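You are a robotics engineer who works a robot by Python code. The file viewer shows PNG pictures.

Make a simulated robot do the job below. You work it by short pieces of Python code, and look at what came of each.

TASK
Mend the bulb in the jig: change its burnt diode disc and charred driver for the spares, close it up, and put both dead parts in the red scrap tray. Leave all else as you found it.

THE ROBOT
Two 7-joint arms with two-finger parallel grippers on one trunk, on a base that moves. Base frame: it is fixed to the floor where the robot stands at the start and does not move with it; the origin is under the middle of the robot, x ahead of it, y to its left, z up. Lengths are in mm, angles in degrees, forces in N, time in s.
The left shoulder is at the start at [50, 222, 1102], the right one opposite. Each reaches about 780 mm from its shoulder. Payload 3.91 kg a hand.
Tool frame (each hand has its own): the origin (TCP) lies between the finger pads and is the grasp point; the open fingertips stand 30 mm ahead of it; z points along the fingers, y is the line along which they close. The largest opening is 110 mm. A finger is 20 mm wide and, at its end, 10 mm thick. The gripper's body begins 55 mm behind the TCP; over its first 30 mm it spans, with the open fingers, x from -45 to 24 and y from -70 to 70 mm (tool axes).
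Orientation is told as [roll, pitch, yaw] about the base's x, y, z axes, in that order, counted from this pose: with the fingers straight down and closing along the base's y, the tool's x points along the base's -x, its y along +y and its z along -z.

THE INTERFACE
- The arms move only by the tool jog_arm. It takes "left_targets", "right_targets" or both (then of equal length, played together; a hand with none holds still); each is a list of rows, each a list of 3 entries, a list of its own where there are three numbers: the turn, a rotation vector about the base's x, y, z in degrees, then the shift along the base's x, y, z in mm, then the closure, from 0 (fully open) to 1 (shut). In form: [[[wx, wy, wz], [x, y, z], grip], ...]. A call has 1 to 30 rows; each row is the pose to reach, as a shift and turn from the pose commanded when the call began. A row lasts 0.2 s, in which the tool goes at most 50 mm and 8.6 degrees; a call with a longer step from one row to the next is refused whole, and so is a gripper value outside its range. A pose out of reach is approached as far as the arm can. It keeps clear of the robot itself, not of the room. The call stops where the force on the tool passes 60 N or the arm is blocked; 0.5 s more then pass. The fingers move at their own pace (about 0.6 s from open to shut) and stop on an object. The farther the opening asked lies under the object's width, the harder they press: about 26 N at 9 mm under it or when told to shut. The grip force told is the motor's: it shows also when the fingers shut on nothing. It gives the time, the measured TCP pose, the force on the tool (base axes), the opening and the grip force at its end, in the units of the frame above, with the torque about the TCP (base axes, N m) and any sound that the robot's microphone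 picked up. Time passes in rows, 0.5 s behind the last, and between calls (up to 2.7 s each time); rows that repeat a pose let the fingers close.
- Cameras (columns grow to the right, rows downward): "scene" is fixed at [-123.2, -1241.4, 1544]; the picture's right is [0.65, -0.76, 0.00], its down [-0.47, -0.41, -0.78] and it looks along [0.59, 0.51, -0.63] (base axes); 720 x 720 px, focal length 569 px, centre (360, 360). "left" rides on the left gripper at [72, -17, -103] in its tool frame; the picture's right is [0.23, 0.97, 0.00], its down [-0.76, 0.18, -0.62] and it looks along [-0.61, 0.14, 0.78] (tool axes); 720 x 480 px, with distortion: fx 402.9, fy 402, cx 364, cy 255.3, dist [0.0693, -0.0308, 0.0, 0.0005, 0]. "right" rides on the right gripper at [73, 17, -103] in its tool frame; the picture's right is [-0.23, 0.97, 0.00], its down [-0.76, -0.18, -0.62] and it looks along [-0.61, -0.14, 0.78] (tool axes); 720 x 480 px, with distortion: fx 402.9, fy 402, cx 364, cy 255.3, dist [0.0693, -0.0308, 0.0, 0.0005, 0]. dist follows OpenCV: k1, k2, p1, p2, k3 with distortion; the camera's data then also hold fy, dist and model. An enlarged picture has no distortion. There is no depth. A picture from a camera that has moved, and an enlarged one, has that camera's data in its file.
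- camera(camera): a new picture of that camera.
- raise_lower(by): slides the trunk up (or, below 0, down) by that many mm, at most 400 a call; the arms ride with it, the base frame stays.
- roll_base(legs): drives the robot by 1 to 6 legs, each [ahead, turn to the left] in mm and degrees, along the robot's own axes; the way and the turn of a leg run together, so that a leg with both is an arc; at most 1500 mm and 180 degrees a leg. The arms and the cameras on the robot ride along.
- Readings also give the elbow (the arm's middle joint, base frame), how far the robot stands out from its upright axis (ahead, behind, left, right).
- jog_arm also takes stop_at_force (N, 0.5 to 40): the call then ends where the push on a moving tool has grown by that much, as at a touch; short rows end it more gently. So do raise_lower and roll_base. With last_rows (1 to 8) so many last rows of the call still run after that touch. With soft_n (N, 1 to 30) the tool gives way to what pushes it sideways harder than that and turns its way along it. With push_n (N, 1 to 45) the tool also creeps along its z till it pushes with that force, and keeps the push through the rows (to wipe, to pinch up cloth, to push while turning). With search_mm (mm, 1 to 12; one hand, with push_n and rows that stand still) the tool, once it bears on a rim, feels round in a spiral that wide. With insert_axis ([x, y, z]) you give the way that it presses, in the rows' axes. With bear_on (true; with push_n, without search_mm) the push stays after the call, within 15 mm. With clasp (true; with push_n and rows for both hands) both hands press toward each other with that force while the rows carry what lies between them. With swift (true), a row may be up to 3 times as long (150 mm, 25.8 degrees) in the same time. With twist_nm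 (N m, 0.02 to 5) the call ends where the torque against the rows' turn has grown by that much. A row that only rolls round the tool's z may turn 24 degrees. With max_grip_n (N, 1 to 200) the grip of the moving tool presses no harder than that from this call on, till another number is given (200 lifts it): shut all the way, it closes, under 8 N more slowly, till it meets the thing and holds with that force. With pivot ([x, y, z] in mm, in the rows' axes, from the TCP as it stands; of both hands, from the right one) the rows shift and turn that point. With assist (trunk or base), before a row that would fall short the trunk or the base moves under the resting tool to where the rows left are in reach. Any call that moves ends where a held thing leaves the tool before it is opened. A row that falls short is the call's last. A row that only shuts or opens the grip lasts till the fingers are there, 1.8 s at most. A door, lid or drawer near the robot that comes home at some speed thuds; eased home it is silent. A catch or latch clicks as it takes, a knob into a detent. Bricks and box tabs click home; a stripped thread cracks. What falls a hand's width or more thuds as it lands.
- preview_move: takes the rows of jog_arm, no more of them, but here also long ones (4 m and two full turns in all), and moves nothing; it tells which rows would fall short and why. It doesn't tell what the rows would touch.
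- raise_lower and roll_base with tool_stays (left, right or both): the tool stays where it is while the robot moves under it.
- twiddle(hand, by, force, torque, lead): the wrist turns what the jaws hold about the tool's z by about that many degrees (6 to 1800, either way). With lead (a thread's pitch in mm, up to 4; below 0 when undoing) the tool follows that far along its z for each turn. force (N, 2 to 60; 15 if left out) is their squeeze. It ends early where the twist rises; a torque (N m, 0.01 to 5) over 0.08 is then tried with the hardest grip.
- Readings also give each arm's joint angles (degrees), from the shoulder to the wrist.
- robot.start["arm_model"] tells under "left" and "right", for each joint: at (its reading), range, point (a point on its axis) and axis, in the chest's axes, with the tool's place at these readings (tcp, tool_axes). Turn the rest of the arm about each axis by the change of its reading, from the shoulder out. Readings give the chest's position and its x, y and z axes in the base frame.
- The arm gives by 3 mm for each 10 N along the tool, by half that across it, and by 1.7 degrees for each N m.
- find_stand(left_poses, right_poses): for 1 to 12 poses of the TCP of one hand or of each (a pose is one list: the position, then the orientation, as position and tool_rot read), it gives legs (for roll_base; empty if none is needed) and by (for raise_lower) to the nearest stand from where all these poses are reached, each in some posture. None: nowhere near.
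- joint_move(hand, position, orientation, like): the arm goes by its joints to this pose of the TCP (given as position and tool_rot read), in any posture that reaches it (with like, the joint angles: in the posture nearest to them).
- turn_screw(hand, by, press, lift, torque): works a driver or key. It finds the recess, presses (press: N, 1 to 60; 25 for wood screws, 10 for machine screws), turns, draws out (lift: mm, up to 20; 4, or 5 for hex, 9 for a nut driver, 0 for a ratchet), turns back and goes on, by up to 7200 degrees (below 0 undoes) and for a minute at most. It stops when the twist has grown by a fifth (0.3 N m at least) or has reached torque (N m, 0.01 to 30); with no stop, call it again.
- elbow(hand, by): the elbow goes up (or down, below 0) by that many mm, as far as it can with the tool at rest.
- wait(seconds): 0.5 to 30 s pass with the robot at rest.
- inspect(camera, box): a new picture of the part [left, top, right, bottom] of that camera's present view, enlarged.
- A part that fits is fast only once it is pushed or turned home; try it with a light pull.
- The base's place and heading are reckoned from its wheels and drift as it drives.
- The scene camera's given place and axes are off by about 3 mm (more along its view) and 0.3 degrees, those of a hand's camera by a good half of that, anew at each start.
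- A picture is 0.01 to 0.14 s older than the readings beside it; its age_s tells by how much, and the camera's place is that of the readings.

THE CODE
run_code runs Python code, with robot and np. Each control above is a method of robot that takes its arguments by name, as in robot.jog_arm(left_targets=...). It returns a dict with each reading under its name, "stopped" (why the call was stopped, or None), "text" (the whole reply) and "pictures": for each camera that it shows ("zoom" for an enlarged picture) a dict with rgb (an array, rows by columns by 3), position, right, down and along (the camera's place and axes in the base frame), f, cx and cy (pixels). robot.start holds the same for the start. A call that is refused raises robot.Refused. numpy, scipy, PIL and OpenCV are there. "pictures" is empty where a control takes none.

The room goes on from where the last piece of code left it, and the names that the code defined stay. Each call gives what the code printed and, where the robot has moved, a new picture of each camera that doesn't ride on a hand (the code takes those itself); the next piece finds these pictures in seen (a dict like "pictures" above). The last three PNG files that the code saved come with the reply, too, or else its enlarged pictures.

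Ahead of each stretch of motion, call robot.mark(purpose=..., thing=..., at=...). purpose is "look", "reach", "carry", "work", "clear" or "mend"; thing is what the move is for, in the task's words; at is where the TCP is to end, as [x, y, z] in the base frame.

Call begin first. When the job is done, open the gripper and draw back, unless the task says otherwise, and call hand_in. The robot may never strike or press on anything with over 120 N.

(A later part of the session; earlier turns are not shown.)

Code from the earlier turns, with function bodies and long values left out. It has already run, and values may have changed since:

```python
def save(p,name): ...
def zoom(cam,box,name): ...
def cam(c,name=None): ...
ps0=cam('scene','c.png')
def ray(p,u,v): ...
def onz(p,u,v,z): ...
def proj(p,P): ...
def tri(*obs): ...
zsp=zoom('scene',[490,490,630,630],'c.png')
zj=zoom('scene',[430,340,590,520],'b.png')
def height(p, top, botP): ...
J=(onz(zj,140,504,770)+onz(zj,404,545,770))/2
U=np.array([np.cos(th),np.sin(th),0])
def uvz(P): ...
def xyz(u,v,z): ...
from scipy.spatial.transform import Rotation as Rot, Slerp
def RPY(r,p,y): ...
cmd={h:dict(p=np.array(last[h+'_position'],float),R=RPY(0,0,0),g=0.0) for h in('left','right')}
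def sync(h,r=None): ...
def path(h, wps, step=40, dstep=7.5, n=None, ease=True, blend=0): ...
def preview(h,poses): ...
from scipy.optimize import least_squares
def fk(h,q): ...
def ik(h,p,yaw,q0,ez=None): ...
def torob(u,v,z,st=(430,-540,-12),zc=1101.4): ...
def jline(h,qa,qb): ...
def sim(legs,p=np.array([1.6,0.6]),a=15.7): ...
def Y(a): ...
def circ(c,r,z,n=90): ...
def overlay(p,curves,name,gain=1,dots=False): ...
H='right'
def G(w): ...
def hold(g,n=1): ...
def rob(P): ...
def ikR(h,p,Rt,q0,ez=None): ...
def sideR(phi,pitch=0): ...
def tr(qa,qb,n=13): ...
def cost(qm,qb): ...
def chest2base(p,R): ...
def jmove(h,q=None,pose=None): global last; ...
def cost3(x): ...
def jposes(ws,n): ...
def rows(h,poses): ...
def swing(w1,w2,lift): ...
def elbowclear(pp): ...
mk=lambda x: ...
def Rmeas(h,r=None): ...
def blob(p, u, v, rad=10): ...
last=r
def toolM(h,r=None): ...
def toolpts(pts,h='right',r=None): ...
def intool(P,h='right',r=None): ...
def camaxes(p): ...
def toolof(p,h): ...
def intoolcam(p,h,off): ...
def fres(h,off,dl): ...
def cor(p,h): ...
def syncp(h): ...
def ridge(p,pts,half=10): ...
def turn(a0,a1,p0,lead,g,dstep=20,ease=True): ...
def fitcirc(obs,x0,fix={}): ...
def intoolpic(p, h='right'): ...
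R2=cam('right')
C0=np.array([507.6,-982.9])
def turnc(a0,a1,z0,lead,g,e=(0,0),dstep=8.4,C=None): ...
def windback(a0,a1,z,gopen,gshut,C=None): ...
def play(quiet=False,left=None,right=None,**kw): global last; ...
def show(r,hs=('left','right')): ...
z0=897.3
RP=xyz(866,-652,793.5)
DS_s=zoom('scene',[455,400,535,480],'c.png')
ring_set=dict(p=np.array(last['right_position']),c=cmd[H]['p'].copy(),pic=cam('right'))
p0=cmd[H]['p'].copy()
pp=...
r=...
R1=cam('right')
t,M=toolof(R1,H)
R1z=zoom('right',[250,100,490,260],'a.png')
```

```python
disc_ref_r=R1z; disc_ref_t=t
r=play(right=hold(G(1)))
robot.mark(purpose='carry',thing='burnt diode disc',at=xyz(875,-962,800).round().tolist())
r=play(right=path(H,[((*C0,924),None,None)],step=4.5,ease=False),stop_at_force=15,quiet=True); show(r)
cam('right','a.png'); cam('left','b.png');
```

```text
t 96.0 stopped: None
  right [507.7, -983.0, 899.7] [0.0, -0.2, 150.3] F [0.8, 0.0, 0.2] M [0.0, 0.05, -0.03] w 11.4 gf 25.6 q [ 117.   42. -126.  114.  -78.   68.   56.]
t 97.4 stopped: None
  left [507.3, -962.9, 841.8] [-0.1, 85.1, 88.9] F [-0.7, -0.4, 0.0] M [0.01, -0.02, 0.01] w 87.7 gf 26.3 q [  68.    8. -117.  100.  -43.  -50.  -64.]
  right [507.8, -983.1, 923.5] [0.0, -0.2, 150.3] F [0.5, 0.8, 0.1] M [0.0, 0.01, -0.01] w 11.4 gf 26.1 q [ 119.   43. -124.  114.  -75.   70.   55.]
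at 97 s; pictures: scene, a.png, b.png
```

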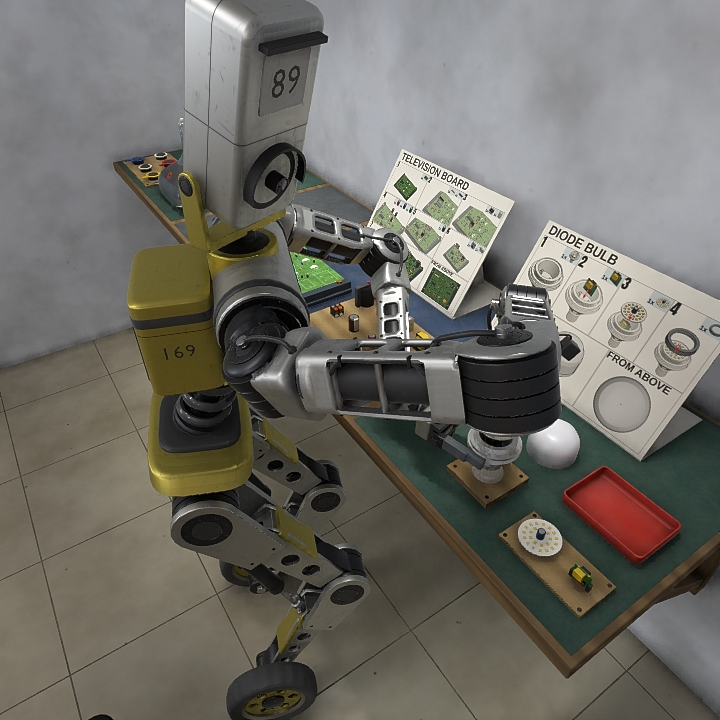

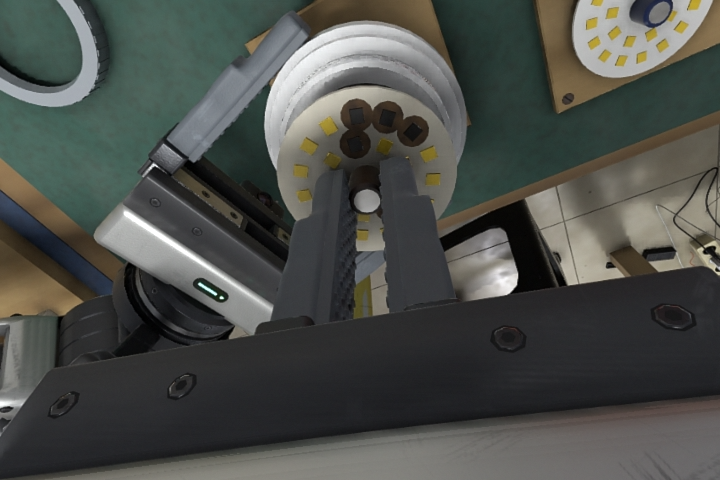

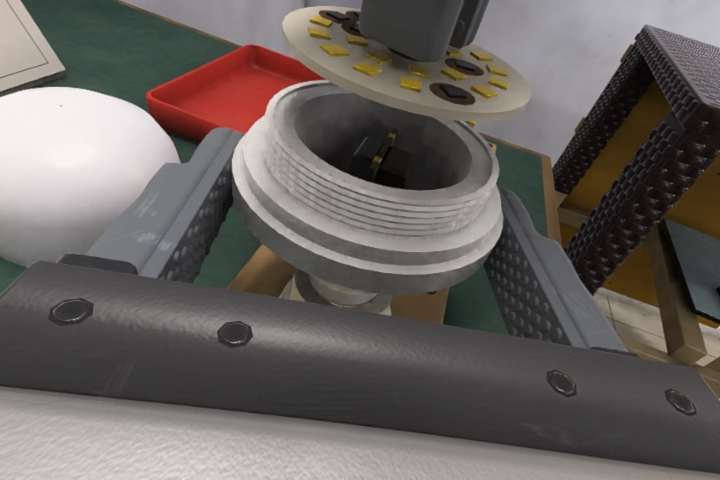

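```python
# register the scene camera to the present reckoning with screws and the capacitor
def meas(p,h,pts): return {k:onz(cor(p,h),*uv,z) for k,(uv,z) in pts.items()}
Rc=cam('right'); Lc=cam('left')
m=meas(Rc,H,{'s2':((568,98.5),768)}); m.update(meas(R2,H,{'jc':((473.5,73.5),774),'r4':((30.5,88),768),'r1':((37,272),768)})); m.update(meas(ring_set['pic'],H,{'r4':((696,18),768)}))
print(m)
SO={'s2':(zsp,229,131),'jc':(zj,404,545),'r4':(zj,419,290),'r1':(zj,216,130),'cap':(DS_s,386,245.5)}; m['cap']=np.array([507.8,-982.9,882.6])
def scor(p,x=None):
    x=SX if x is None else x
    q=dict(p); R=Y(x[3]); q['position']=R.apply(p['position']-J)+J+x[:3]
    for k in('right','down','along'): q[k]=R.apply(p[k])
    return q
s=least_squares(lambda x:np.concatenate([(onz(scor(SO[k][0],x),*SO[k][1:],m[k][2])-m[k])[:2] for k in SO]+[[0.3*(x[2]-4)]]),np.zeros(4)); SX=s.x; print(SX,s.fun)
tray=[onz(scor(ps0),*uv,782) for uv in [(563,494),(604,465),(682,525),(641,563),(563,494)]]; print([uvz(p).round() for p in tray])
overlay(cor(Lc,'left'),[tray],'a.png')
```

```text
{'s2': array([  415.3 , -1067.75,   768.  ]), 'jc': array([  457.44, -1009.24,   774.  ]), 'r4': array([ 688.29, -961.45,  768.  ]), 'r1': array([ 730.55, -818.9 ,  768.  ])}
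[-104.96    8.74   69.11   -8.98] [  8.78  -1.45  34.18 -10.42 -20.    -5.74   4.48  -4.32 -27.44  21.93
  19.53]
[array([ 766., -925.,  782.]), array([ 883., -941.,  782.]), array([  858., -1099.,   782.]), array([  737., -1086.,   782.]), array([ 766., -925.,  782.])]
at 97 s; pictures: a.png
```

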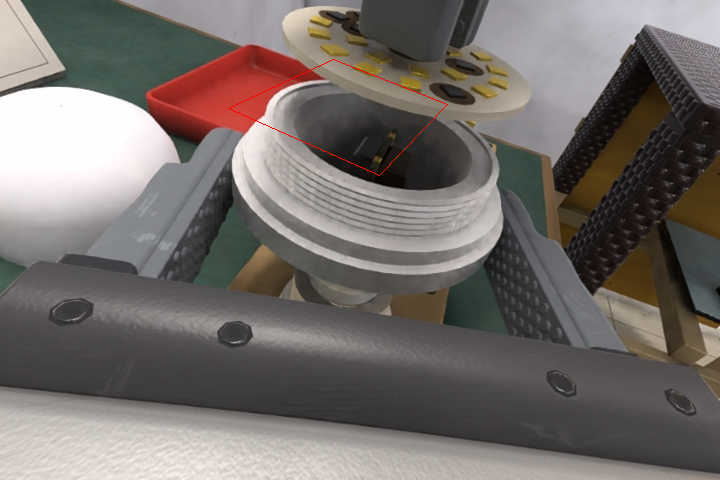

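```python
m['s1']=m.pop('s2'); m['jb']=m.pop('jc')
SO={'s1':(zsp,77,231),'jb':(zj,267,628),'r4':(zj,419,290),'r1':(zj,216,130),'cap':(DS_s,386,245.5)}
s=least_squares(lambda x:np.concatenate([(onz(scor(SO[k][0],x),*SO[k][1:],m[k][2])-m[k])[:2] for k in SO]+[[0.3*(x[2]-4)]]),np.zeros(4)); SX=s.x; print(SX,s.fun)
tray=[onz(scor(ps0),*uv,782) for uv in [(563,494),(604,465),(682,525),(641,563),(563,494)]]; print([uvz(p).round() for p in tray])
overlay(cor(Lc,'left'),[tray],'a.png')
OD_l=zoom('left',[270,70,510,230],'b.png'); overlay(OD_l,[],'b.png',2.0)
```

```text
[-12.45   1.11   4.78  -0.6 ] [ 0.08  0.19 -0.48 -0.15  0.54  1.12 -0.1  -0.86 -0.04 -0.31  0.24]
[array([ 819., -917.,  782.]), array([ 928., -915.,  782.]), array([  927., -1064.,   782.]), array([  814., -1068.,   782.]), array([ 819., -917.,  782.])]
at 97 s; pictures: a.png, b.png
```

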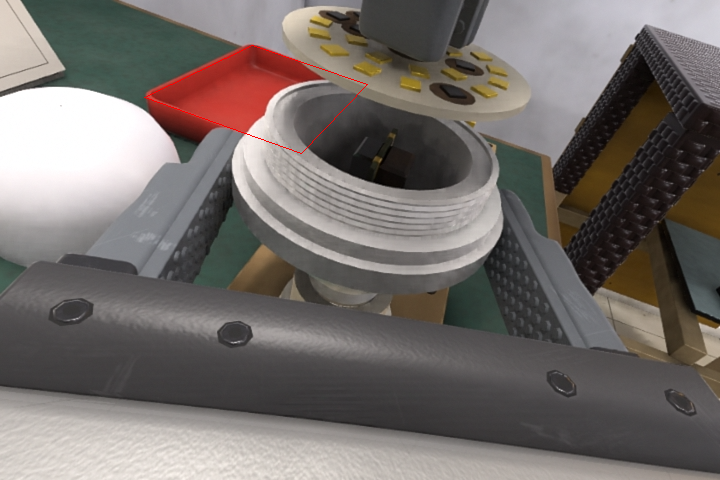

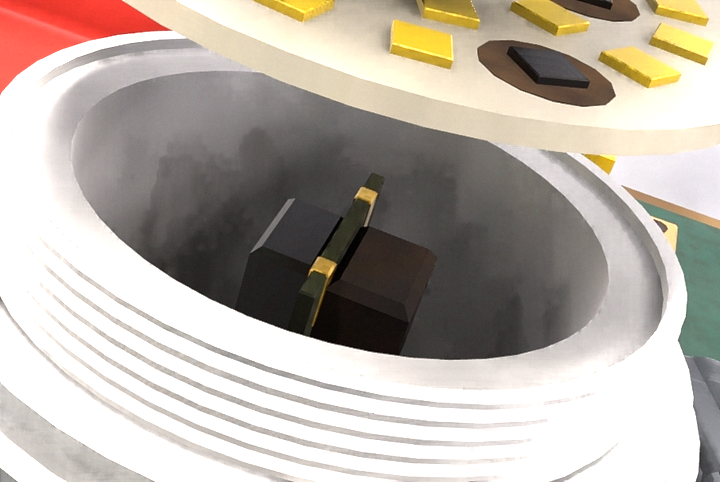

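```python
TP=xyz(870,-1017,798.5)
pp=path(H,[(xyz(780,-870,925),Y(138),None),(xyz(862,-1000,865),Y(112),None),(TP+[0,0,35],Y(108),None),(TP+[0,0,8],Y(108),None)],step=38,blend=0.8)
if 'every row' in preview(H,pp)['text']:
    robot.mark(purpose='carry',thing='burnt diode disc',at=TP.round().tolist())
    r=play(right=pp)
    if not r['stopped']:
        r=play(right=path(H,[(TP-[0,0,4],None,None)],step=2.4,ease=False),stop_at_force=3)
cam('right','a.png'); OD_l=zoom('left',[255,65,510,235],'b.png'); overlay(OD_l,[],'b.png',1.4); OD_s=zoom('scene',[460,402,530,472],'c.png'); overlay(OD_s,[],'c.png',1.5)
```

```text
every row is in reach
t 99.7 stopped: None
  right [559.6, -1216.4, 805.4] [-0.4, 0.1, 108.1] F [-0.8, -0.3, -1.2] M [0.03, 0.02, 0.01] w 11.4 gf 26.4 q [  90.   32. -120.   47.  -68.   68.   46.]
t 101.2 stopped: stopped in row 5 (right hand): the force on the tool changed by as much as was asked; the commanded pose now lies on the row's line, as far along as the tool got
  right [560.8, -1216.1, 799.6] [-0.2, 0.2, 108.2] F [0.4, 0.5, 0.4] M [0.01, 0.0, -0.01] w 11.4 gf 25.9 q [  89.   32. -120.   47.  -68.   68.   45.]
at 101 s; pictures: scene, a.png, b.png, c.png
```

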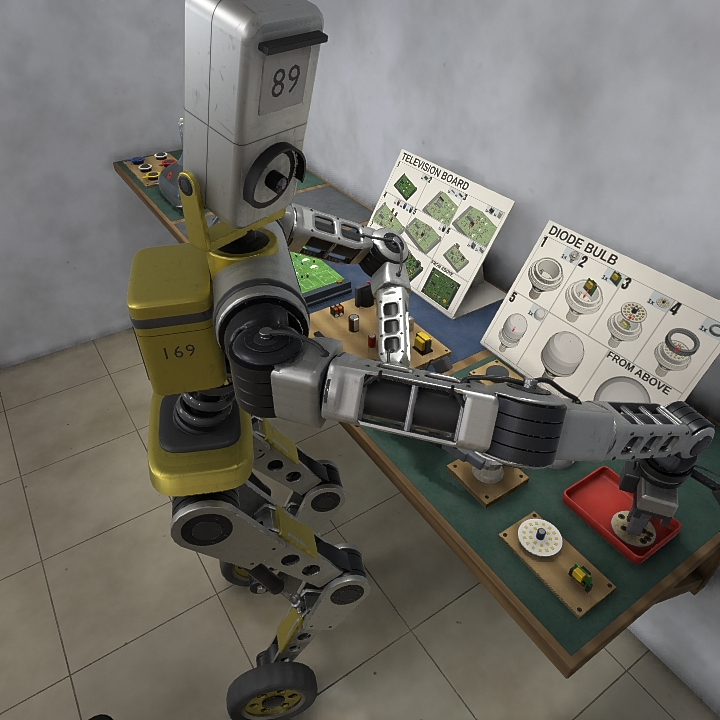

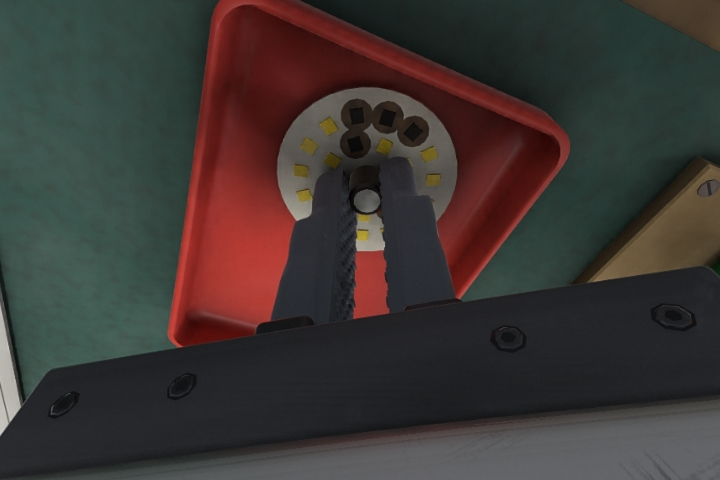

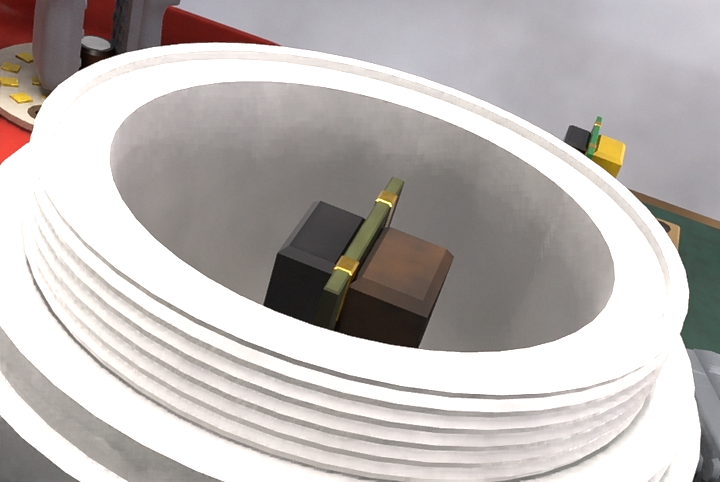

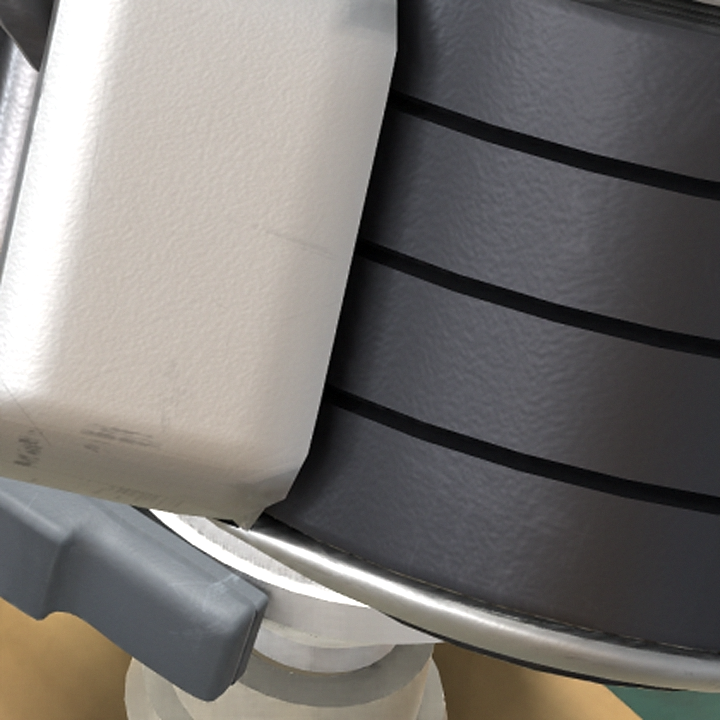

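```python
c=cor(OD_l,'left')
well,e=fitcirc([(c,[(111,160),(130,113),(190,87),(270,81),(400,105),(520,158),(590,215),(614,270),(580,325),(480,351),(350,335),(220,282),(135,213)])],[*C0,866,26],{1:-982.5}); print('well',well,e)
p0=cmd[H]['p'].copy()
robot.mark(purpose='reach',thing='charred driver',at=[*C0,875])
pp=hold(G(26)); cmd[H]['g']=G(26)
pp+=path(H,[(p0+[0,0,45],Y(108),None),(xyz(835,-950,905),Y(95),None),((*C0,925),Y(75),None),((*C0,908),Y(74),None)],step=40,dstep=8,blend=0.7)
if 'every row' in preview(H,pp)['text']:
    r=play(right=pp); print(r['right_elbow'])
R1=cam('right'); L2=cam('left','b.png'); t,M=toolof(R1,H); print(t)
OD_r=zoom('right',[250,85,490,245],'a.png'); overlay(OD_r,[],'a.png',1.6)
OD_s=zoom('scene',[460,402,530,472],'c.png'); overlay(OD_s,[],'c.png',1.5)
```

```text
well [ 532.14 -982.5   923.29  116.11] 0.0
every row is in reach
t 104.2 stopped: None
  right [506.0, -983.5, 906.3] [-0.1, -0.1, 74.1] F [0.3, 0.4, 0.5] M [-0.03, 0.02, -0.02] w 25.5 gf 0.0 q [ 118.   43. -126.  115.  -77.   68.  132.]
[257.4, -1085.0, 1202.4]
[ 504.09 -981.15  907.11]
at 104 s; pictures: scene, b.png, a.png, c.png
```

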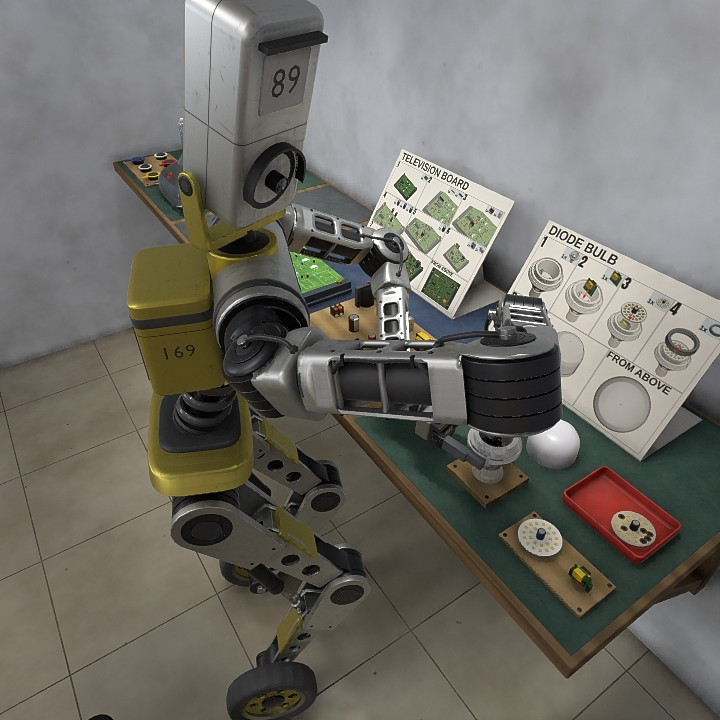

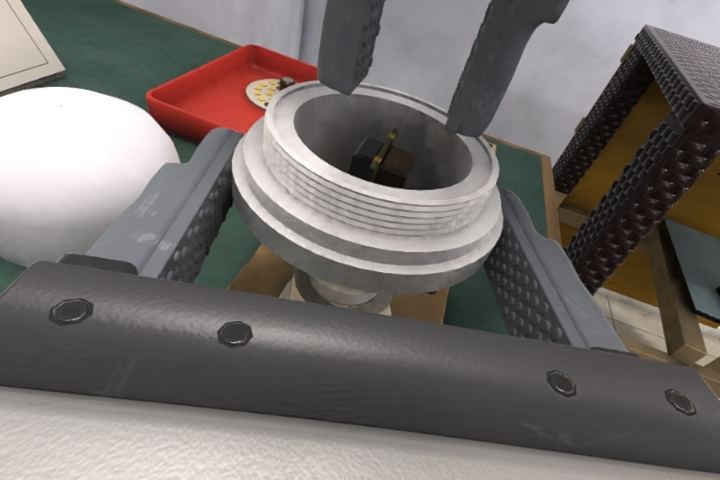

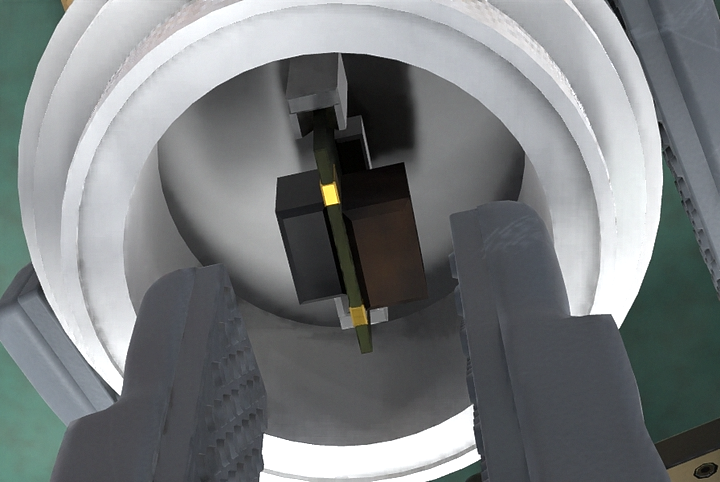

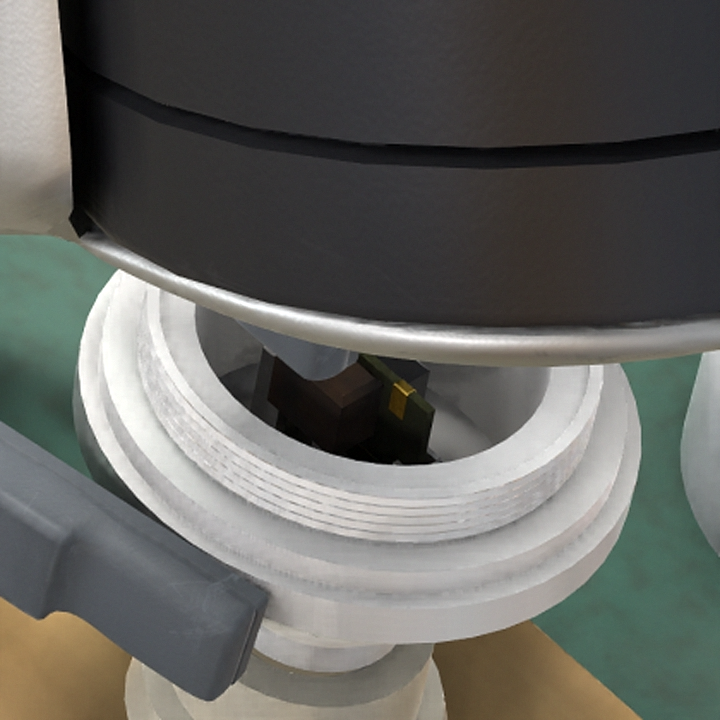

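```python
def fitcirc(obs,x0,fix={}):
    free=[i for i in range(4) if i not in fix]; x0=np.array(x0,float)
    def full(y):
        x=x0.copy(); x[free]=y
        for k,v in fix.items(): x[k]=v
        return x
    def f(y):
        x=full(y); out=[]
        for p,pts in obs:
            q=proj(p,circ(x,x[3],x[2],721))
            for uv in pts:
                i=min(np.linalg.norm(q-uv,axis=1).argmin(),719); d=q[i+1]-q[i]; w=np.array(uv)-q[i]; out.append((d[0]*w[1]-d[1]*w[0])/np.linalg.norm(d))
        return out
    s=least_squares(f,x0[free],loss='soft_l1',f_scale=1.5,diff_step=1e-5); return full(s.x), round(float(np.abs(s.fun).max()),1)
cl=cor(OD_l,'left'); cr=cor(OD_r,H)
wl=[(111,160),(130,113),(190,87),(270,81),(400,105),(520,158),(590,215),(614,270),(580,325),(480,351),(350,335),(220,282),(135,213)]
wr=[(337,52),(230,80),(158,148),(123,250),(360,445),(440,428),(525,148),(440,75)]
print('well L',fitcirc([(cl,wl)],[*C0,866,26],{1:-982.5}))
print('well R',fitcirc([(cr,wr)],[*C0,866,26],{2:866.3}))
print('both',fitcirc([(cl,wl),(cr,wr)],[*C0,866,26]))
FE={'end-':((397,180),(323,151)),'c-':((385,198),(330,194)),'c+':((346,263),(359,316)),'end+':((331,290),(367,352))}
OLD={k:tri((cl,*a),(cr,*b)) for k,(a,b) in FE.items()}
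for k,v in OLD.items(): print(k,v)
d=OLD['end+'][0]-OLD['end-'][0]; print('len',np.linalg.norm(d),'dir',np.degrees(np.arctan2(d[1],d[0])))
zt_=np.mean([v[0][2] for v in OLD.values()])
for nm,c_,i in(('L',cl,0),('R',cr,1)):
    d=onz(c_,*FE['end+'][i],zt_)-onz(c_,*FE['end-'][i],zt_); print(nm,np.linalg.norm(d),np.degrees(np.arctan2(d[1],d[0])))
for uv in [(275,210),(299,303),(410,196),(428,298),(344,256)]: print(uv,(onz(cr,*uv,zt_-3)-t)@M)
print('mid in tool',((OLD['c-'][0]+OLD['c+'][0])/2-t)@M)
Lf=zoom('left',[300,0,570,180],'a.png')
w=last['right_width']/2
overlay(cor(Lf,'left'),[t+np.array([(-10,s*w,0),(-10,s*w,30),(10,s*w,30),(10,s*(w+10),30),(-10,s*(w+10),30),(-10,s*(w+10),0)])@M.T for s in(1,-1)],'a.png',1.3)
```

```text
well L (array([ 508.46, -982.5 ,  867.  ,   27.88]), 1.8)
well R (array([ 505.61, -981.56,  866.3 ,   28.2 ]), 2.5)
both (array([ 508.19, -982.49,  866.95,   27.91]), 22.9)
end- (array([ 501.88, -996.08,  862.95]), [1.6003105839351492, 1.6003105839354033])
c- (array([ 503.78, -990.66,  863.  ]), [1.483501684047232, 1.4835016840471429])
c+ (array([ 508.93, -973.37,  863.29]), [1.5239300858091271, 1.5239300858091873])
end+ (array([ 510.66, -967.69,  863.13]), [1.4631480171785156, 1.4631480171785904])
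len 29.718345204925974 dir 72.81614593686461
L 29.42813261366899 72.99997509836783
R 29.753393614811284 72.51538272559812
(275, 210) [ 7.66 -8.7  47.  ]
(299, 303) [-6.44 -9.07 47.02]
(410, 196) [ 5.53  9.01 47.01]
(428, 298) [-9.76  8.53 47.03]
(344, 256) [-0.89 -1.35 47.02]
mid in tool [ 0.28 -2.43 43.96]
at 104 s; pictures: a.png
```

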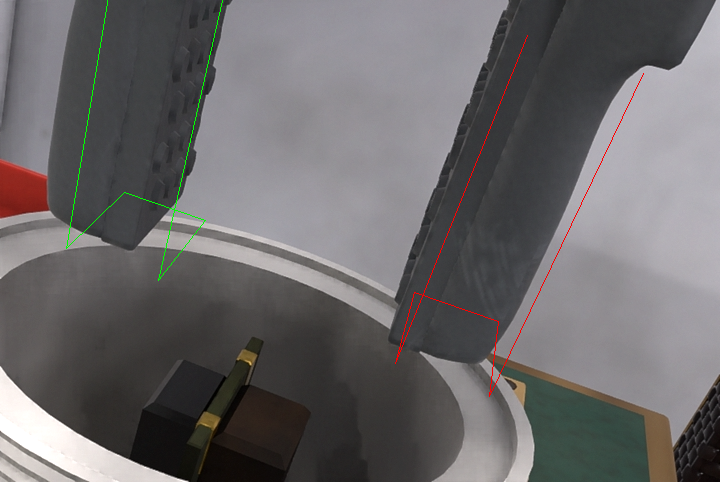

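```python
LREF=cor(OD_l,'left')
def lfix(p):
    q=dict(p)
    for k in('position','right','down','along'): q[k]=LREF[k]
    return q
p0=cmd[H]['p'].copy(); YD=72.8
pd=p0+[0.4,-0.1,-28.5]
pp=path(H,[(p0+[0.4,-0.1,-5],Y(YD),G(22.8)),(pd,Y(YD),G(22.8))],step=4.8,ease=False)
r=play(right=pp,stop_at_force=4,quiet=True); show(r)
z=zoom('right',[250,120,490,280],'a.png'); overlay(z,[],'a.png',1.6); print(toolof(z,H)[0])
z=zoom('left',[255,65,510,235],'b.png')
```

```text
t 105.9 stopped: None
  left [507.3, -962.9, 841.8] [-0.1, 85.1, 88.8] F [-0.5, -0.3, -0.7] M [-0.01, 0.02, -0.02] w 87.7 gf 25.5 q [  67.    8. -117.  100.  -43.  -50.  -64.]
  right [507.8, -984.1, 878.2] [0.1, 0.0, 72.8] F [-0.4, 0.0, 0.2] M [0.01, 0.01, 0.01] w 22.6 gf 0.0 q [ 112.   43. -125.  114.  -82.   66.  135.]
[ 507.46 -983.01  878.85]
at 106 s; pictures: scene, a.png, b.png
```

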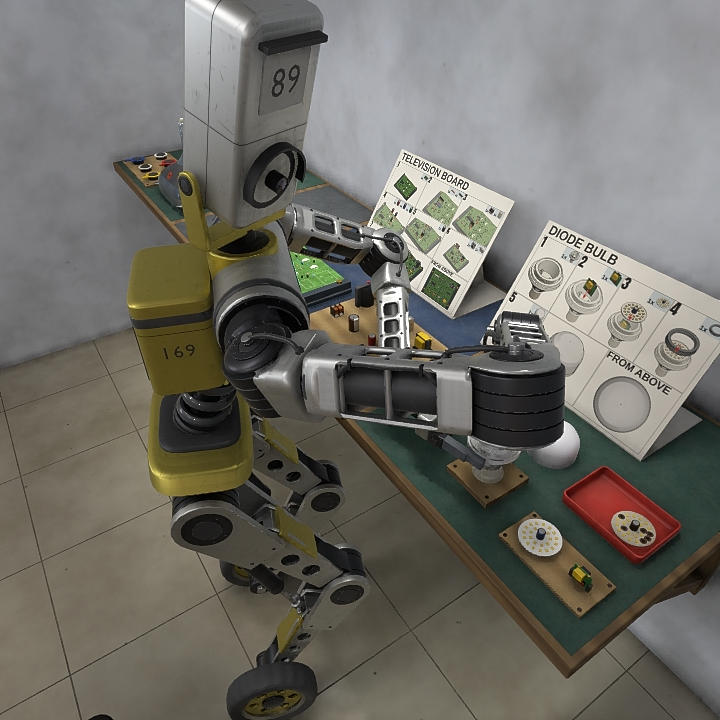

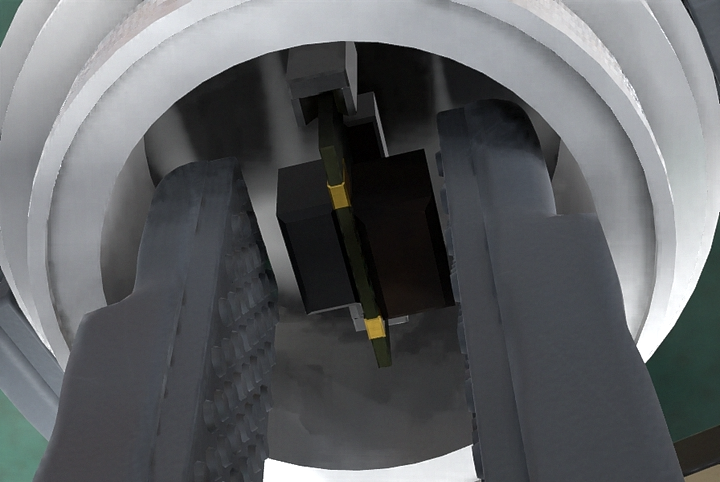

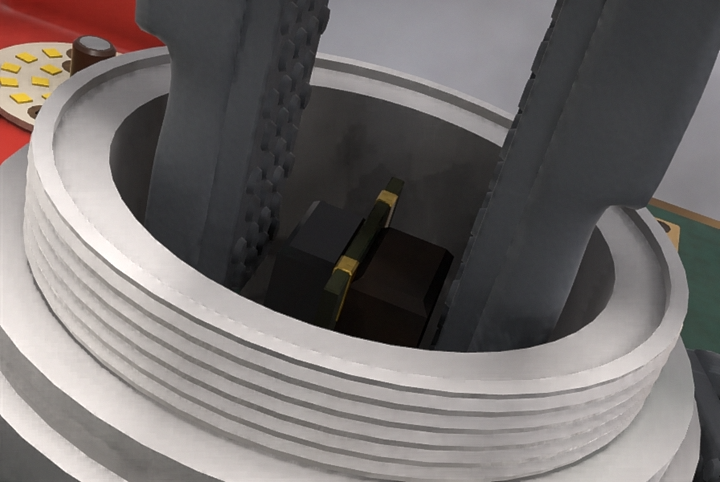

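```python
pd=cmd[H]['p']+[-0.9,0.3,0]
r=play(right=[(pd,Y(YD),G(6))],quiet=True); show(r)
drv_ref=dict(r=r,cmd=pd.copy(),R=zoom('right',[250,120,490,280],'c.png'),L=zoom('left',[255,65,510,235],'b.png'),Rf=cam('right'),Lf=cam('left'))
overlay(drv_ref['R'],[],'c.png',1.6)
robot.mark(purpose='work',thing='charred driver',at=(pd+[0,0,18]).round().tolist())
r=play(right=path(H,[(pd+[0.5,0,18],None,None)],step=3,ease=False),stop_at_force=28,quiet=True); show(r)
drv_up=dict(r=r,R=zoom('right',[250,120,490,280],'a.png'),L=zoom('left',[255,65,510,235],'b.png')); overlay(drv_up['R'],[],'a.png',1.6)
```

```text
t 106.5 stopped: None
  left [507.4, -962.9, 841.8] [0.1, 85.1, 89.0] F [-0.1, 0.4, -0.5] M [0.02, 0.0, 0.0] w 87.7 gf 25.6 q [  67.    8. -117.  100.  -43.  -50.  -64.]
  right [507.7, -984.1, 878.2] [0.1, 0.0, 72.8] F [-0.9, -0.6, 0.2] M [0.01, 0.0, 0.02] w 16.5 gf 26.4 q [ 112.   43. -125.  114.  -82.   66.  135.]
t 108.3 stopped: None
  left [507.4, -962.7, 841.9] [0.1, 85.1, 88.9] F [0.0, 0.5, 0.5] M [0.0, 0.02, -0.03] w 87.7 gf 25.9 q [  67.    8. -117.  100.  -43.  -50.  -64.]
  right [508.8, -982.8, 897.1] [0.1, 0.0, 72.8] F [0.2, -0.8, 0.6] M [-0.01, -0.03, -0.01] w 16.5 gf 26.0 q [ 114.   43. -123.  114.  -80.   69.  134.]
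at 108 s; pictures: scene, c.png, b.png, a.png
```

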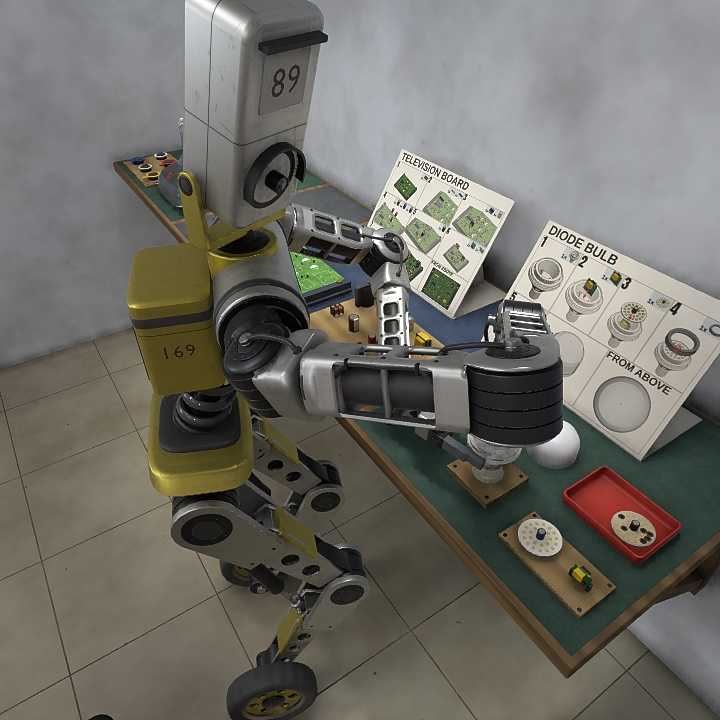

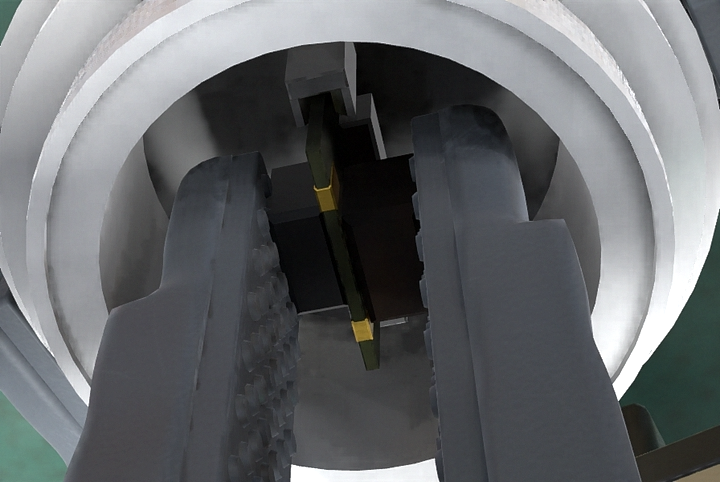

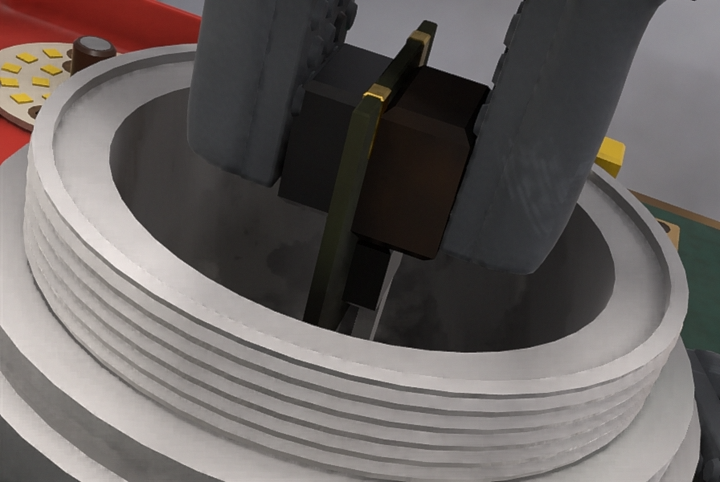

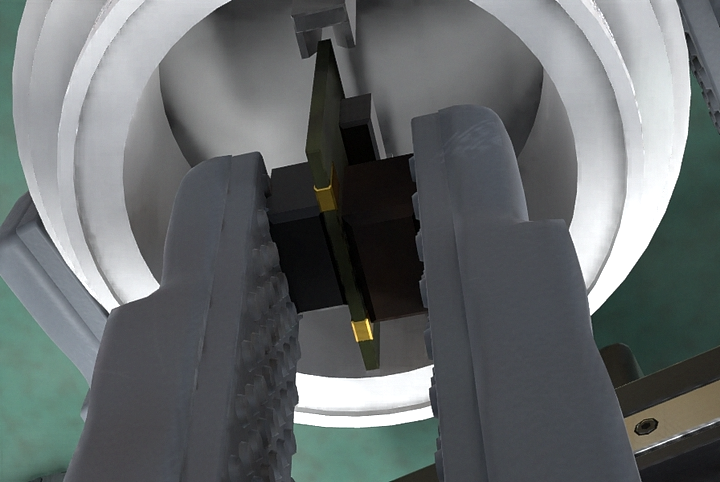

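```python
T=intoolpic(drv_up['R']); 
for z in (-44,-46,-48): print('bottom corner',onz(T,324,41,z))
print('top',onz(T,314,152,-15.5),onz(T,373,369,-15.5))
p0=cmd[H]['p'].copy(); TP2=xyz(876,-951,811)
pp=path(H,[(p0+[0,0,38],None,None),(xyz(780,-850,942),Y(YD),None),(xyz(860,-940,890),Y(74),None),(TP2+[0,0,40],None,None),(TP2+[0,0,8],None,None)],step=34,blend=0.6)
if 'every row' in preview(H,pp)['text']:
    robot.mark(purpose='carry',thing='charred driver',at=TP2.round().tolist())
    r=play(right=pp)
    if not r['stopped']:
        r=play(right=path(H,[(TP2-[0,0,4],None,None)],step=2.4,ease=False),stop_at_force=3)
cam('right','a.png'); EW_l=zoom('left',[255,65,510,235],'b.png'); SP_s=zoom('scene',[550,545,610,605],'c.png')
```

```text
bottom corner [-15.89  -0.   -44.  ]
bottom corner [-15.11  -0.21 -46.  ]
bottom corner [-14.34  -0.43 -48.  ]
top [-15.24  -0.91 -15.5 ] [ 14.47  -0.92 -15.5 ]
every row is in reach
t 110.7 stopped: None
  right [583.2, -1154.4, 817.2] [-0.2, -0.1, 74.1] F [-0.1, 0.6, 0.6] M [-0.01, -0.02, 0.01] w 16.5 gf 26.0 q [  94.   33. -120.   62.  -72.   67.   94.]
t 112.1 stopped: stopped in row 5 (right hand): the force on the tool changed by as much as was asked; the commanded pose now lies on the row's line, as far along as the tool got
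  right [583.4, -1154.3, 812.7] [-0.2, -0.1, 74.1] F [0.0, -0.5, 0.1] M [-0.01, 0.02, -0.03] w 16.5 gf 26.0 q [  94.   32. -120.   61.  -72.   67.   94.]
at 112 s; pictures: scene, a.png, b.png, c.png
```

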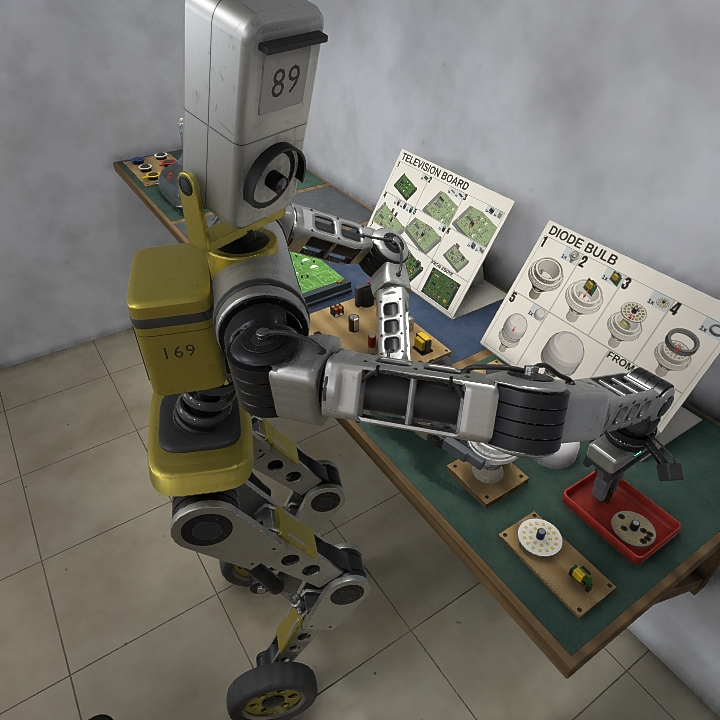

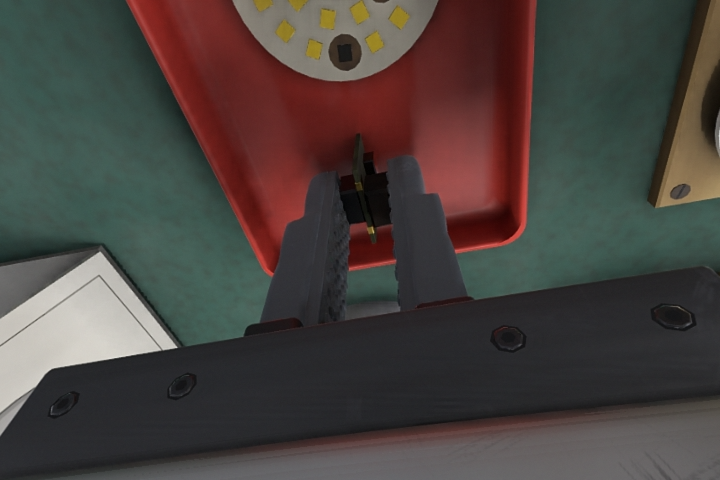

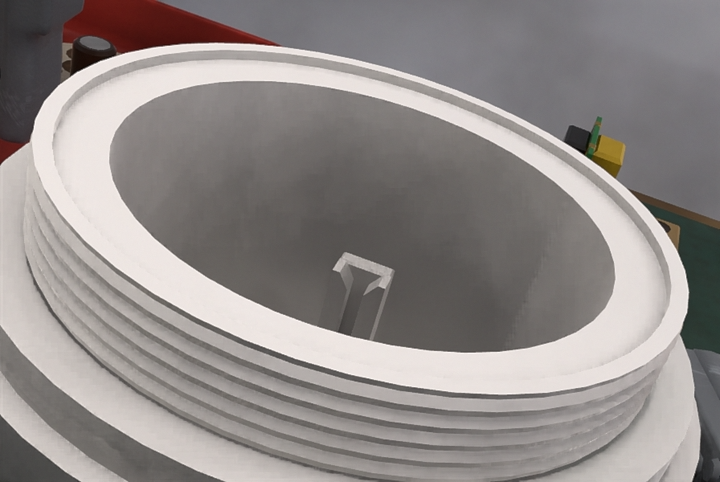

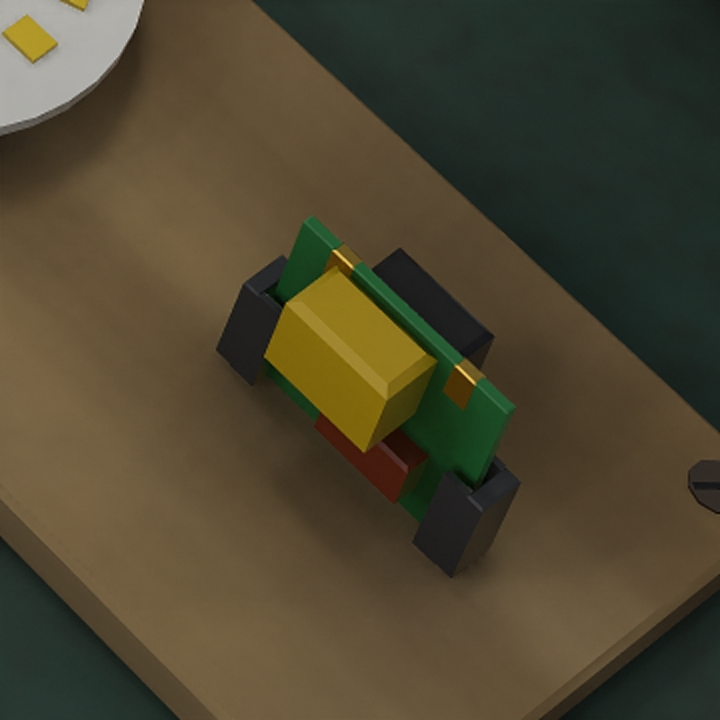

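```python
a=onz(scor(SP_s),311,219,800); b=onz(scor(SP_s),512,408,800); SD=(a+b)/2
print(a,b,np.linalg.norm(a-b),np.degrees(np.arctan2(*(a-b)[1::-1])),uvz(SD))
SDg=SD-1.0*U
p0=cmd[H]['p'].copy()
robot.mark(purpose='clear',thing='charred driver',at=(p0+[0,0,45]).round().tolist())
pp=[(p0,Y(74),G(w)) for w in (22,32,44)]; cmd[H]['g']=G(44)
pp+=path(H,[(p0+[0,0,40],Y(74),None)],step=20,ease=False)
pp2=[((SDg[0]+25,SDg[1]+10,868),Y(73.5),G(30)),((*SDg[:2],842),Y(73.5),G(28))]
keep=dict(cmd[H]); cmd[H]=dict(p=pp[-1][0],R=pp[-1][1],g=pp[-1][2]); pp+=path(H,pp2,step=36,blend=0.5); cmd[H]=keep
robot.mark(purpose='reach',thing='spare driver',at=[*SDg[:2].round().tolist(),816])
if 'every row' in preview(H,pp)['text']:
    r=play(right=pp)
SD_r=zoom('right',[270,100,450,220],'a.png'); overlay(SD_r,[],'a.png',1.3); t,M=toolof(SD_r,H); print(t)
zoom('scene',[555,455,690,590],'b.png'); cam('left','c.png');
```

```text
[  416.67 -1176.75   800.  ] [  408.35 -1205.3    800.  ] 29.737573122933167 73.76311097071905 [  721.22 -1033.71   800.  ]
every row is in reach
t 115.4 stopped: None
  right [412.1, -1189.2, 839.8] [-0.1, 0.1, 73.7] F [-0.4, -0.2, -0.7] M [-0.04, -0.03, -0.03] w 28.2 gf 0.1 q [ 106.   65. -125.   90.  -83.   69.   92.]
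[  412.42 -1188.66   839.89]
at 115 s; pictures: scene, a.png, b.png, c.png
```

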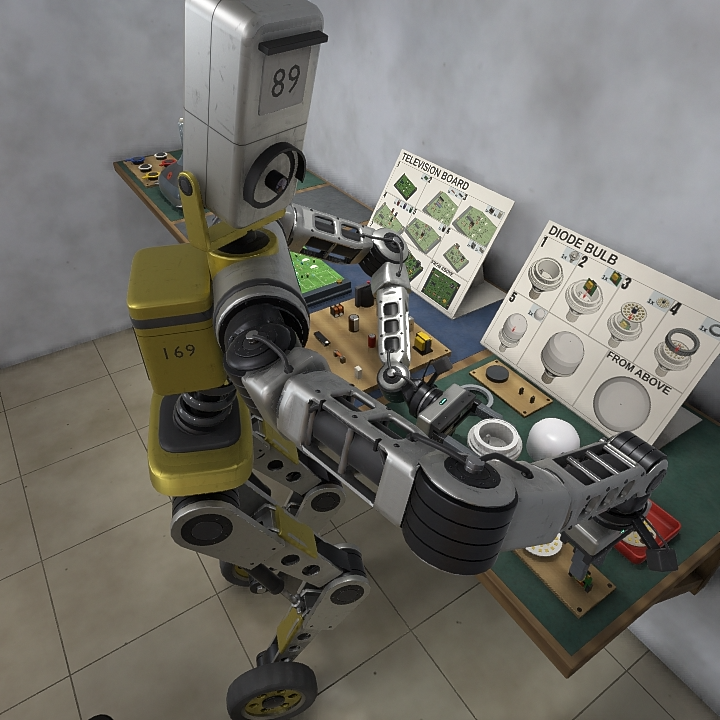

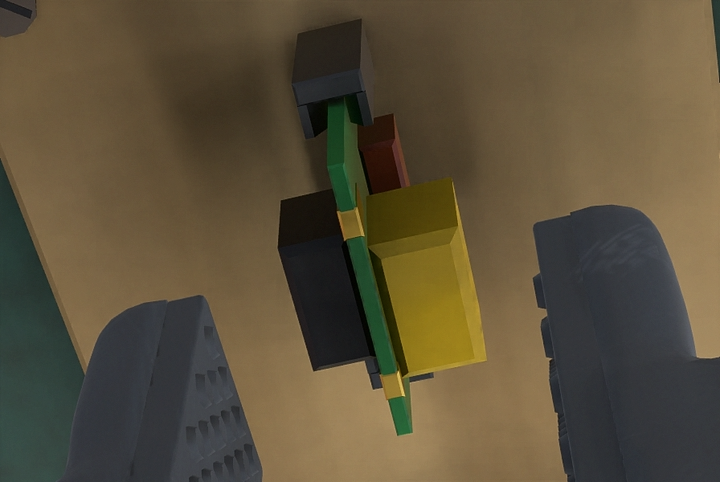

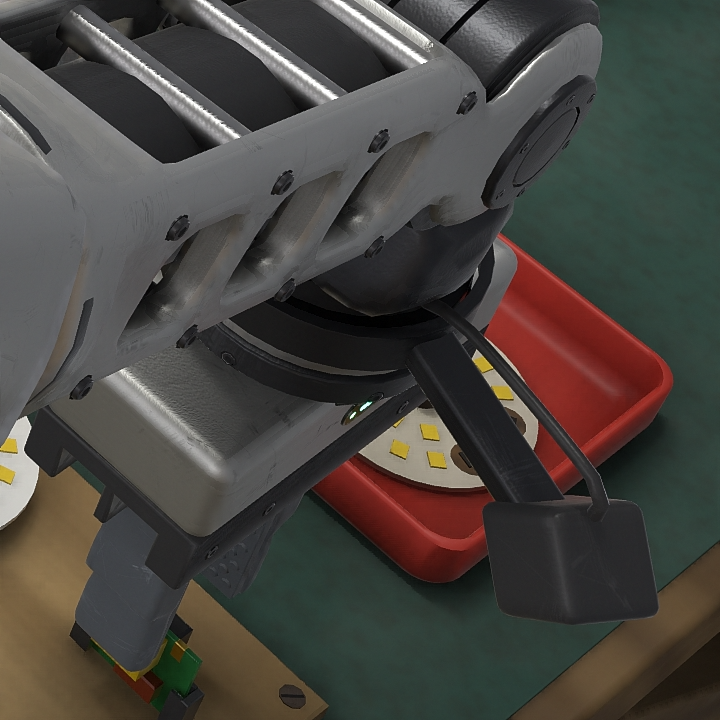

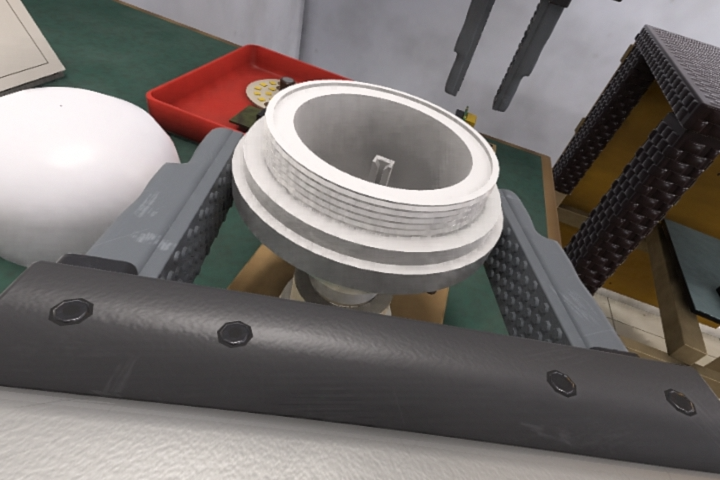

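```python
T=intoolpic(SD_r)
for z in (-39,-40,-41):
    a=onz(T,337,166,z); b=onz(T,405,434,z); print(z,a,b,np.linalg.norm(b-a),np.degrees(np.arctan2(*(b-a)[1::-1])))
print('post foot',onz(T,330,26,-72),'post top',onz(T,327,75.5,-57),'blocks',onz(T,279,250,-43.5),onz(T,462,226,-43.5))
a=onz(T,337,166,-40); b=onz(T,405,434,-40); mid=(a+b)/2
dy=np.degrees(np.arctan2(*(b-a)[1::-1])); sh=np.array([mid[0]+0.4,mid[1]+0.2,0]); print(sh,dy)
assert np.linalg.norm(sh)<4 and abs(dy)<4
YS=73.5+dy
pg=cmd[H]['p']+Y(73.5).apply(sh)+[0,0,-24.7]
r=play(right=path(H,[(pg+[0,0,14],Y(YS),G(28)),(pg,Y(YS),G(28))],step=8))
z=zoom('right',[250,120,490,280],'a.png'); overlay(z,[],'a.png',1.3)
```

```text
-39 [-15.25  -1.48 -39.  ] [ 14.26  -1.65 -39.  ] 29.518640869815233 -0.32310462319545435
-40 [-14.85  -1.6  -40.  ] [ 14.88  -1.77 -40.  ] 29.726332206131737 -0.32310462319545613
-41 [-14.45  -1.72 -41.  ] [ 15.49  -1.89 -41.  ] 29.934023542448266 -0.3231046231954577
post foot [-17.28  -2.4  -72.  ] post top [-17.36  -2.34 -57.  ] blocks [ -6.39  -9.64 -43.5 ] [ -4.78   8.31 -43.5 ]
[ 0.41 -1.49  0.  ] -0.32310462319545613
t 116.6 stopped: None
  right [413.0, -1190.0, 815.6] [0.0, 0.2, 73.7] F [-0.5, 0.1, -0.5] M [-0.02, 0.0, -0.02] w 28.2 gf 0.0 q [ 102.   64. -126.   88.  -84.   66.   91.]
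at 117 s; pictures: scene, a.png
```

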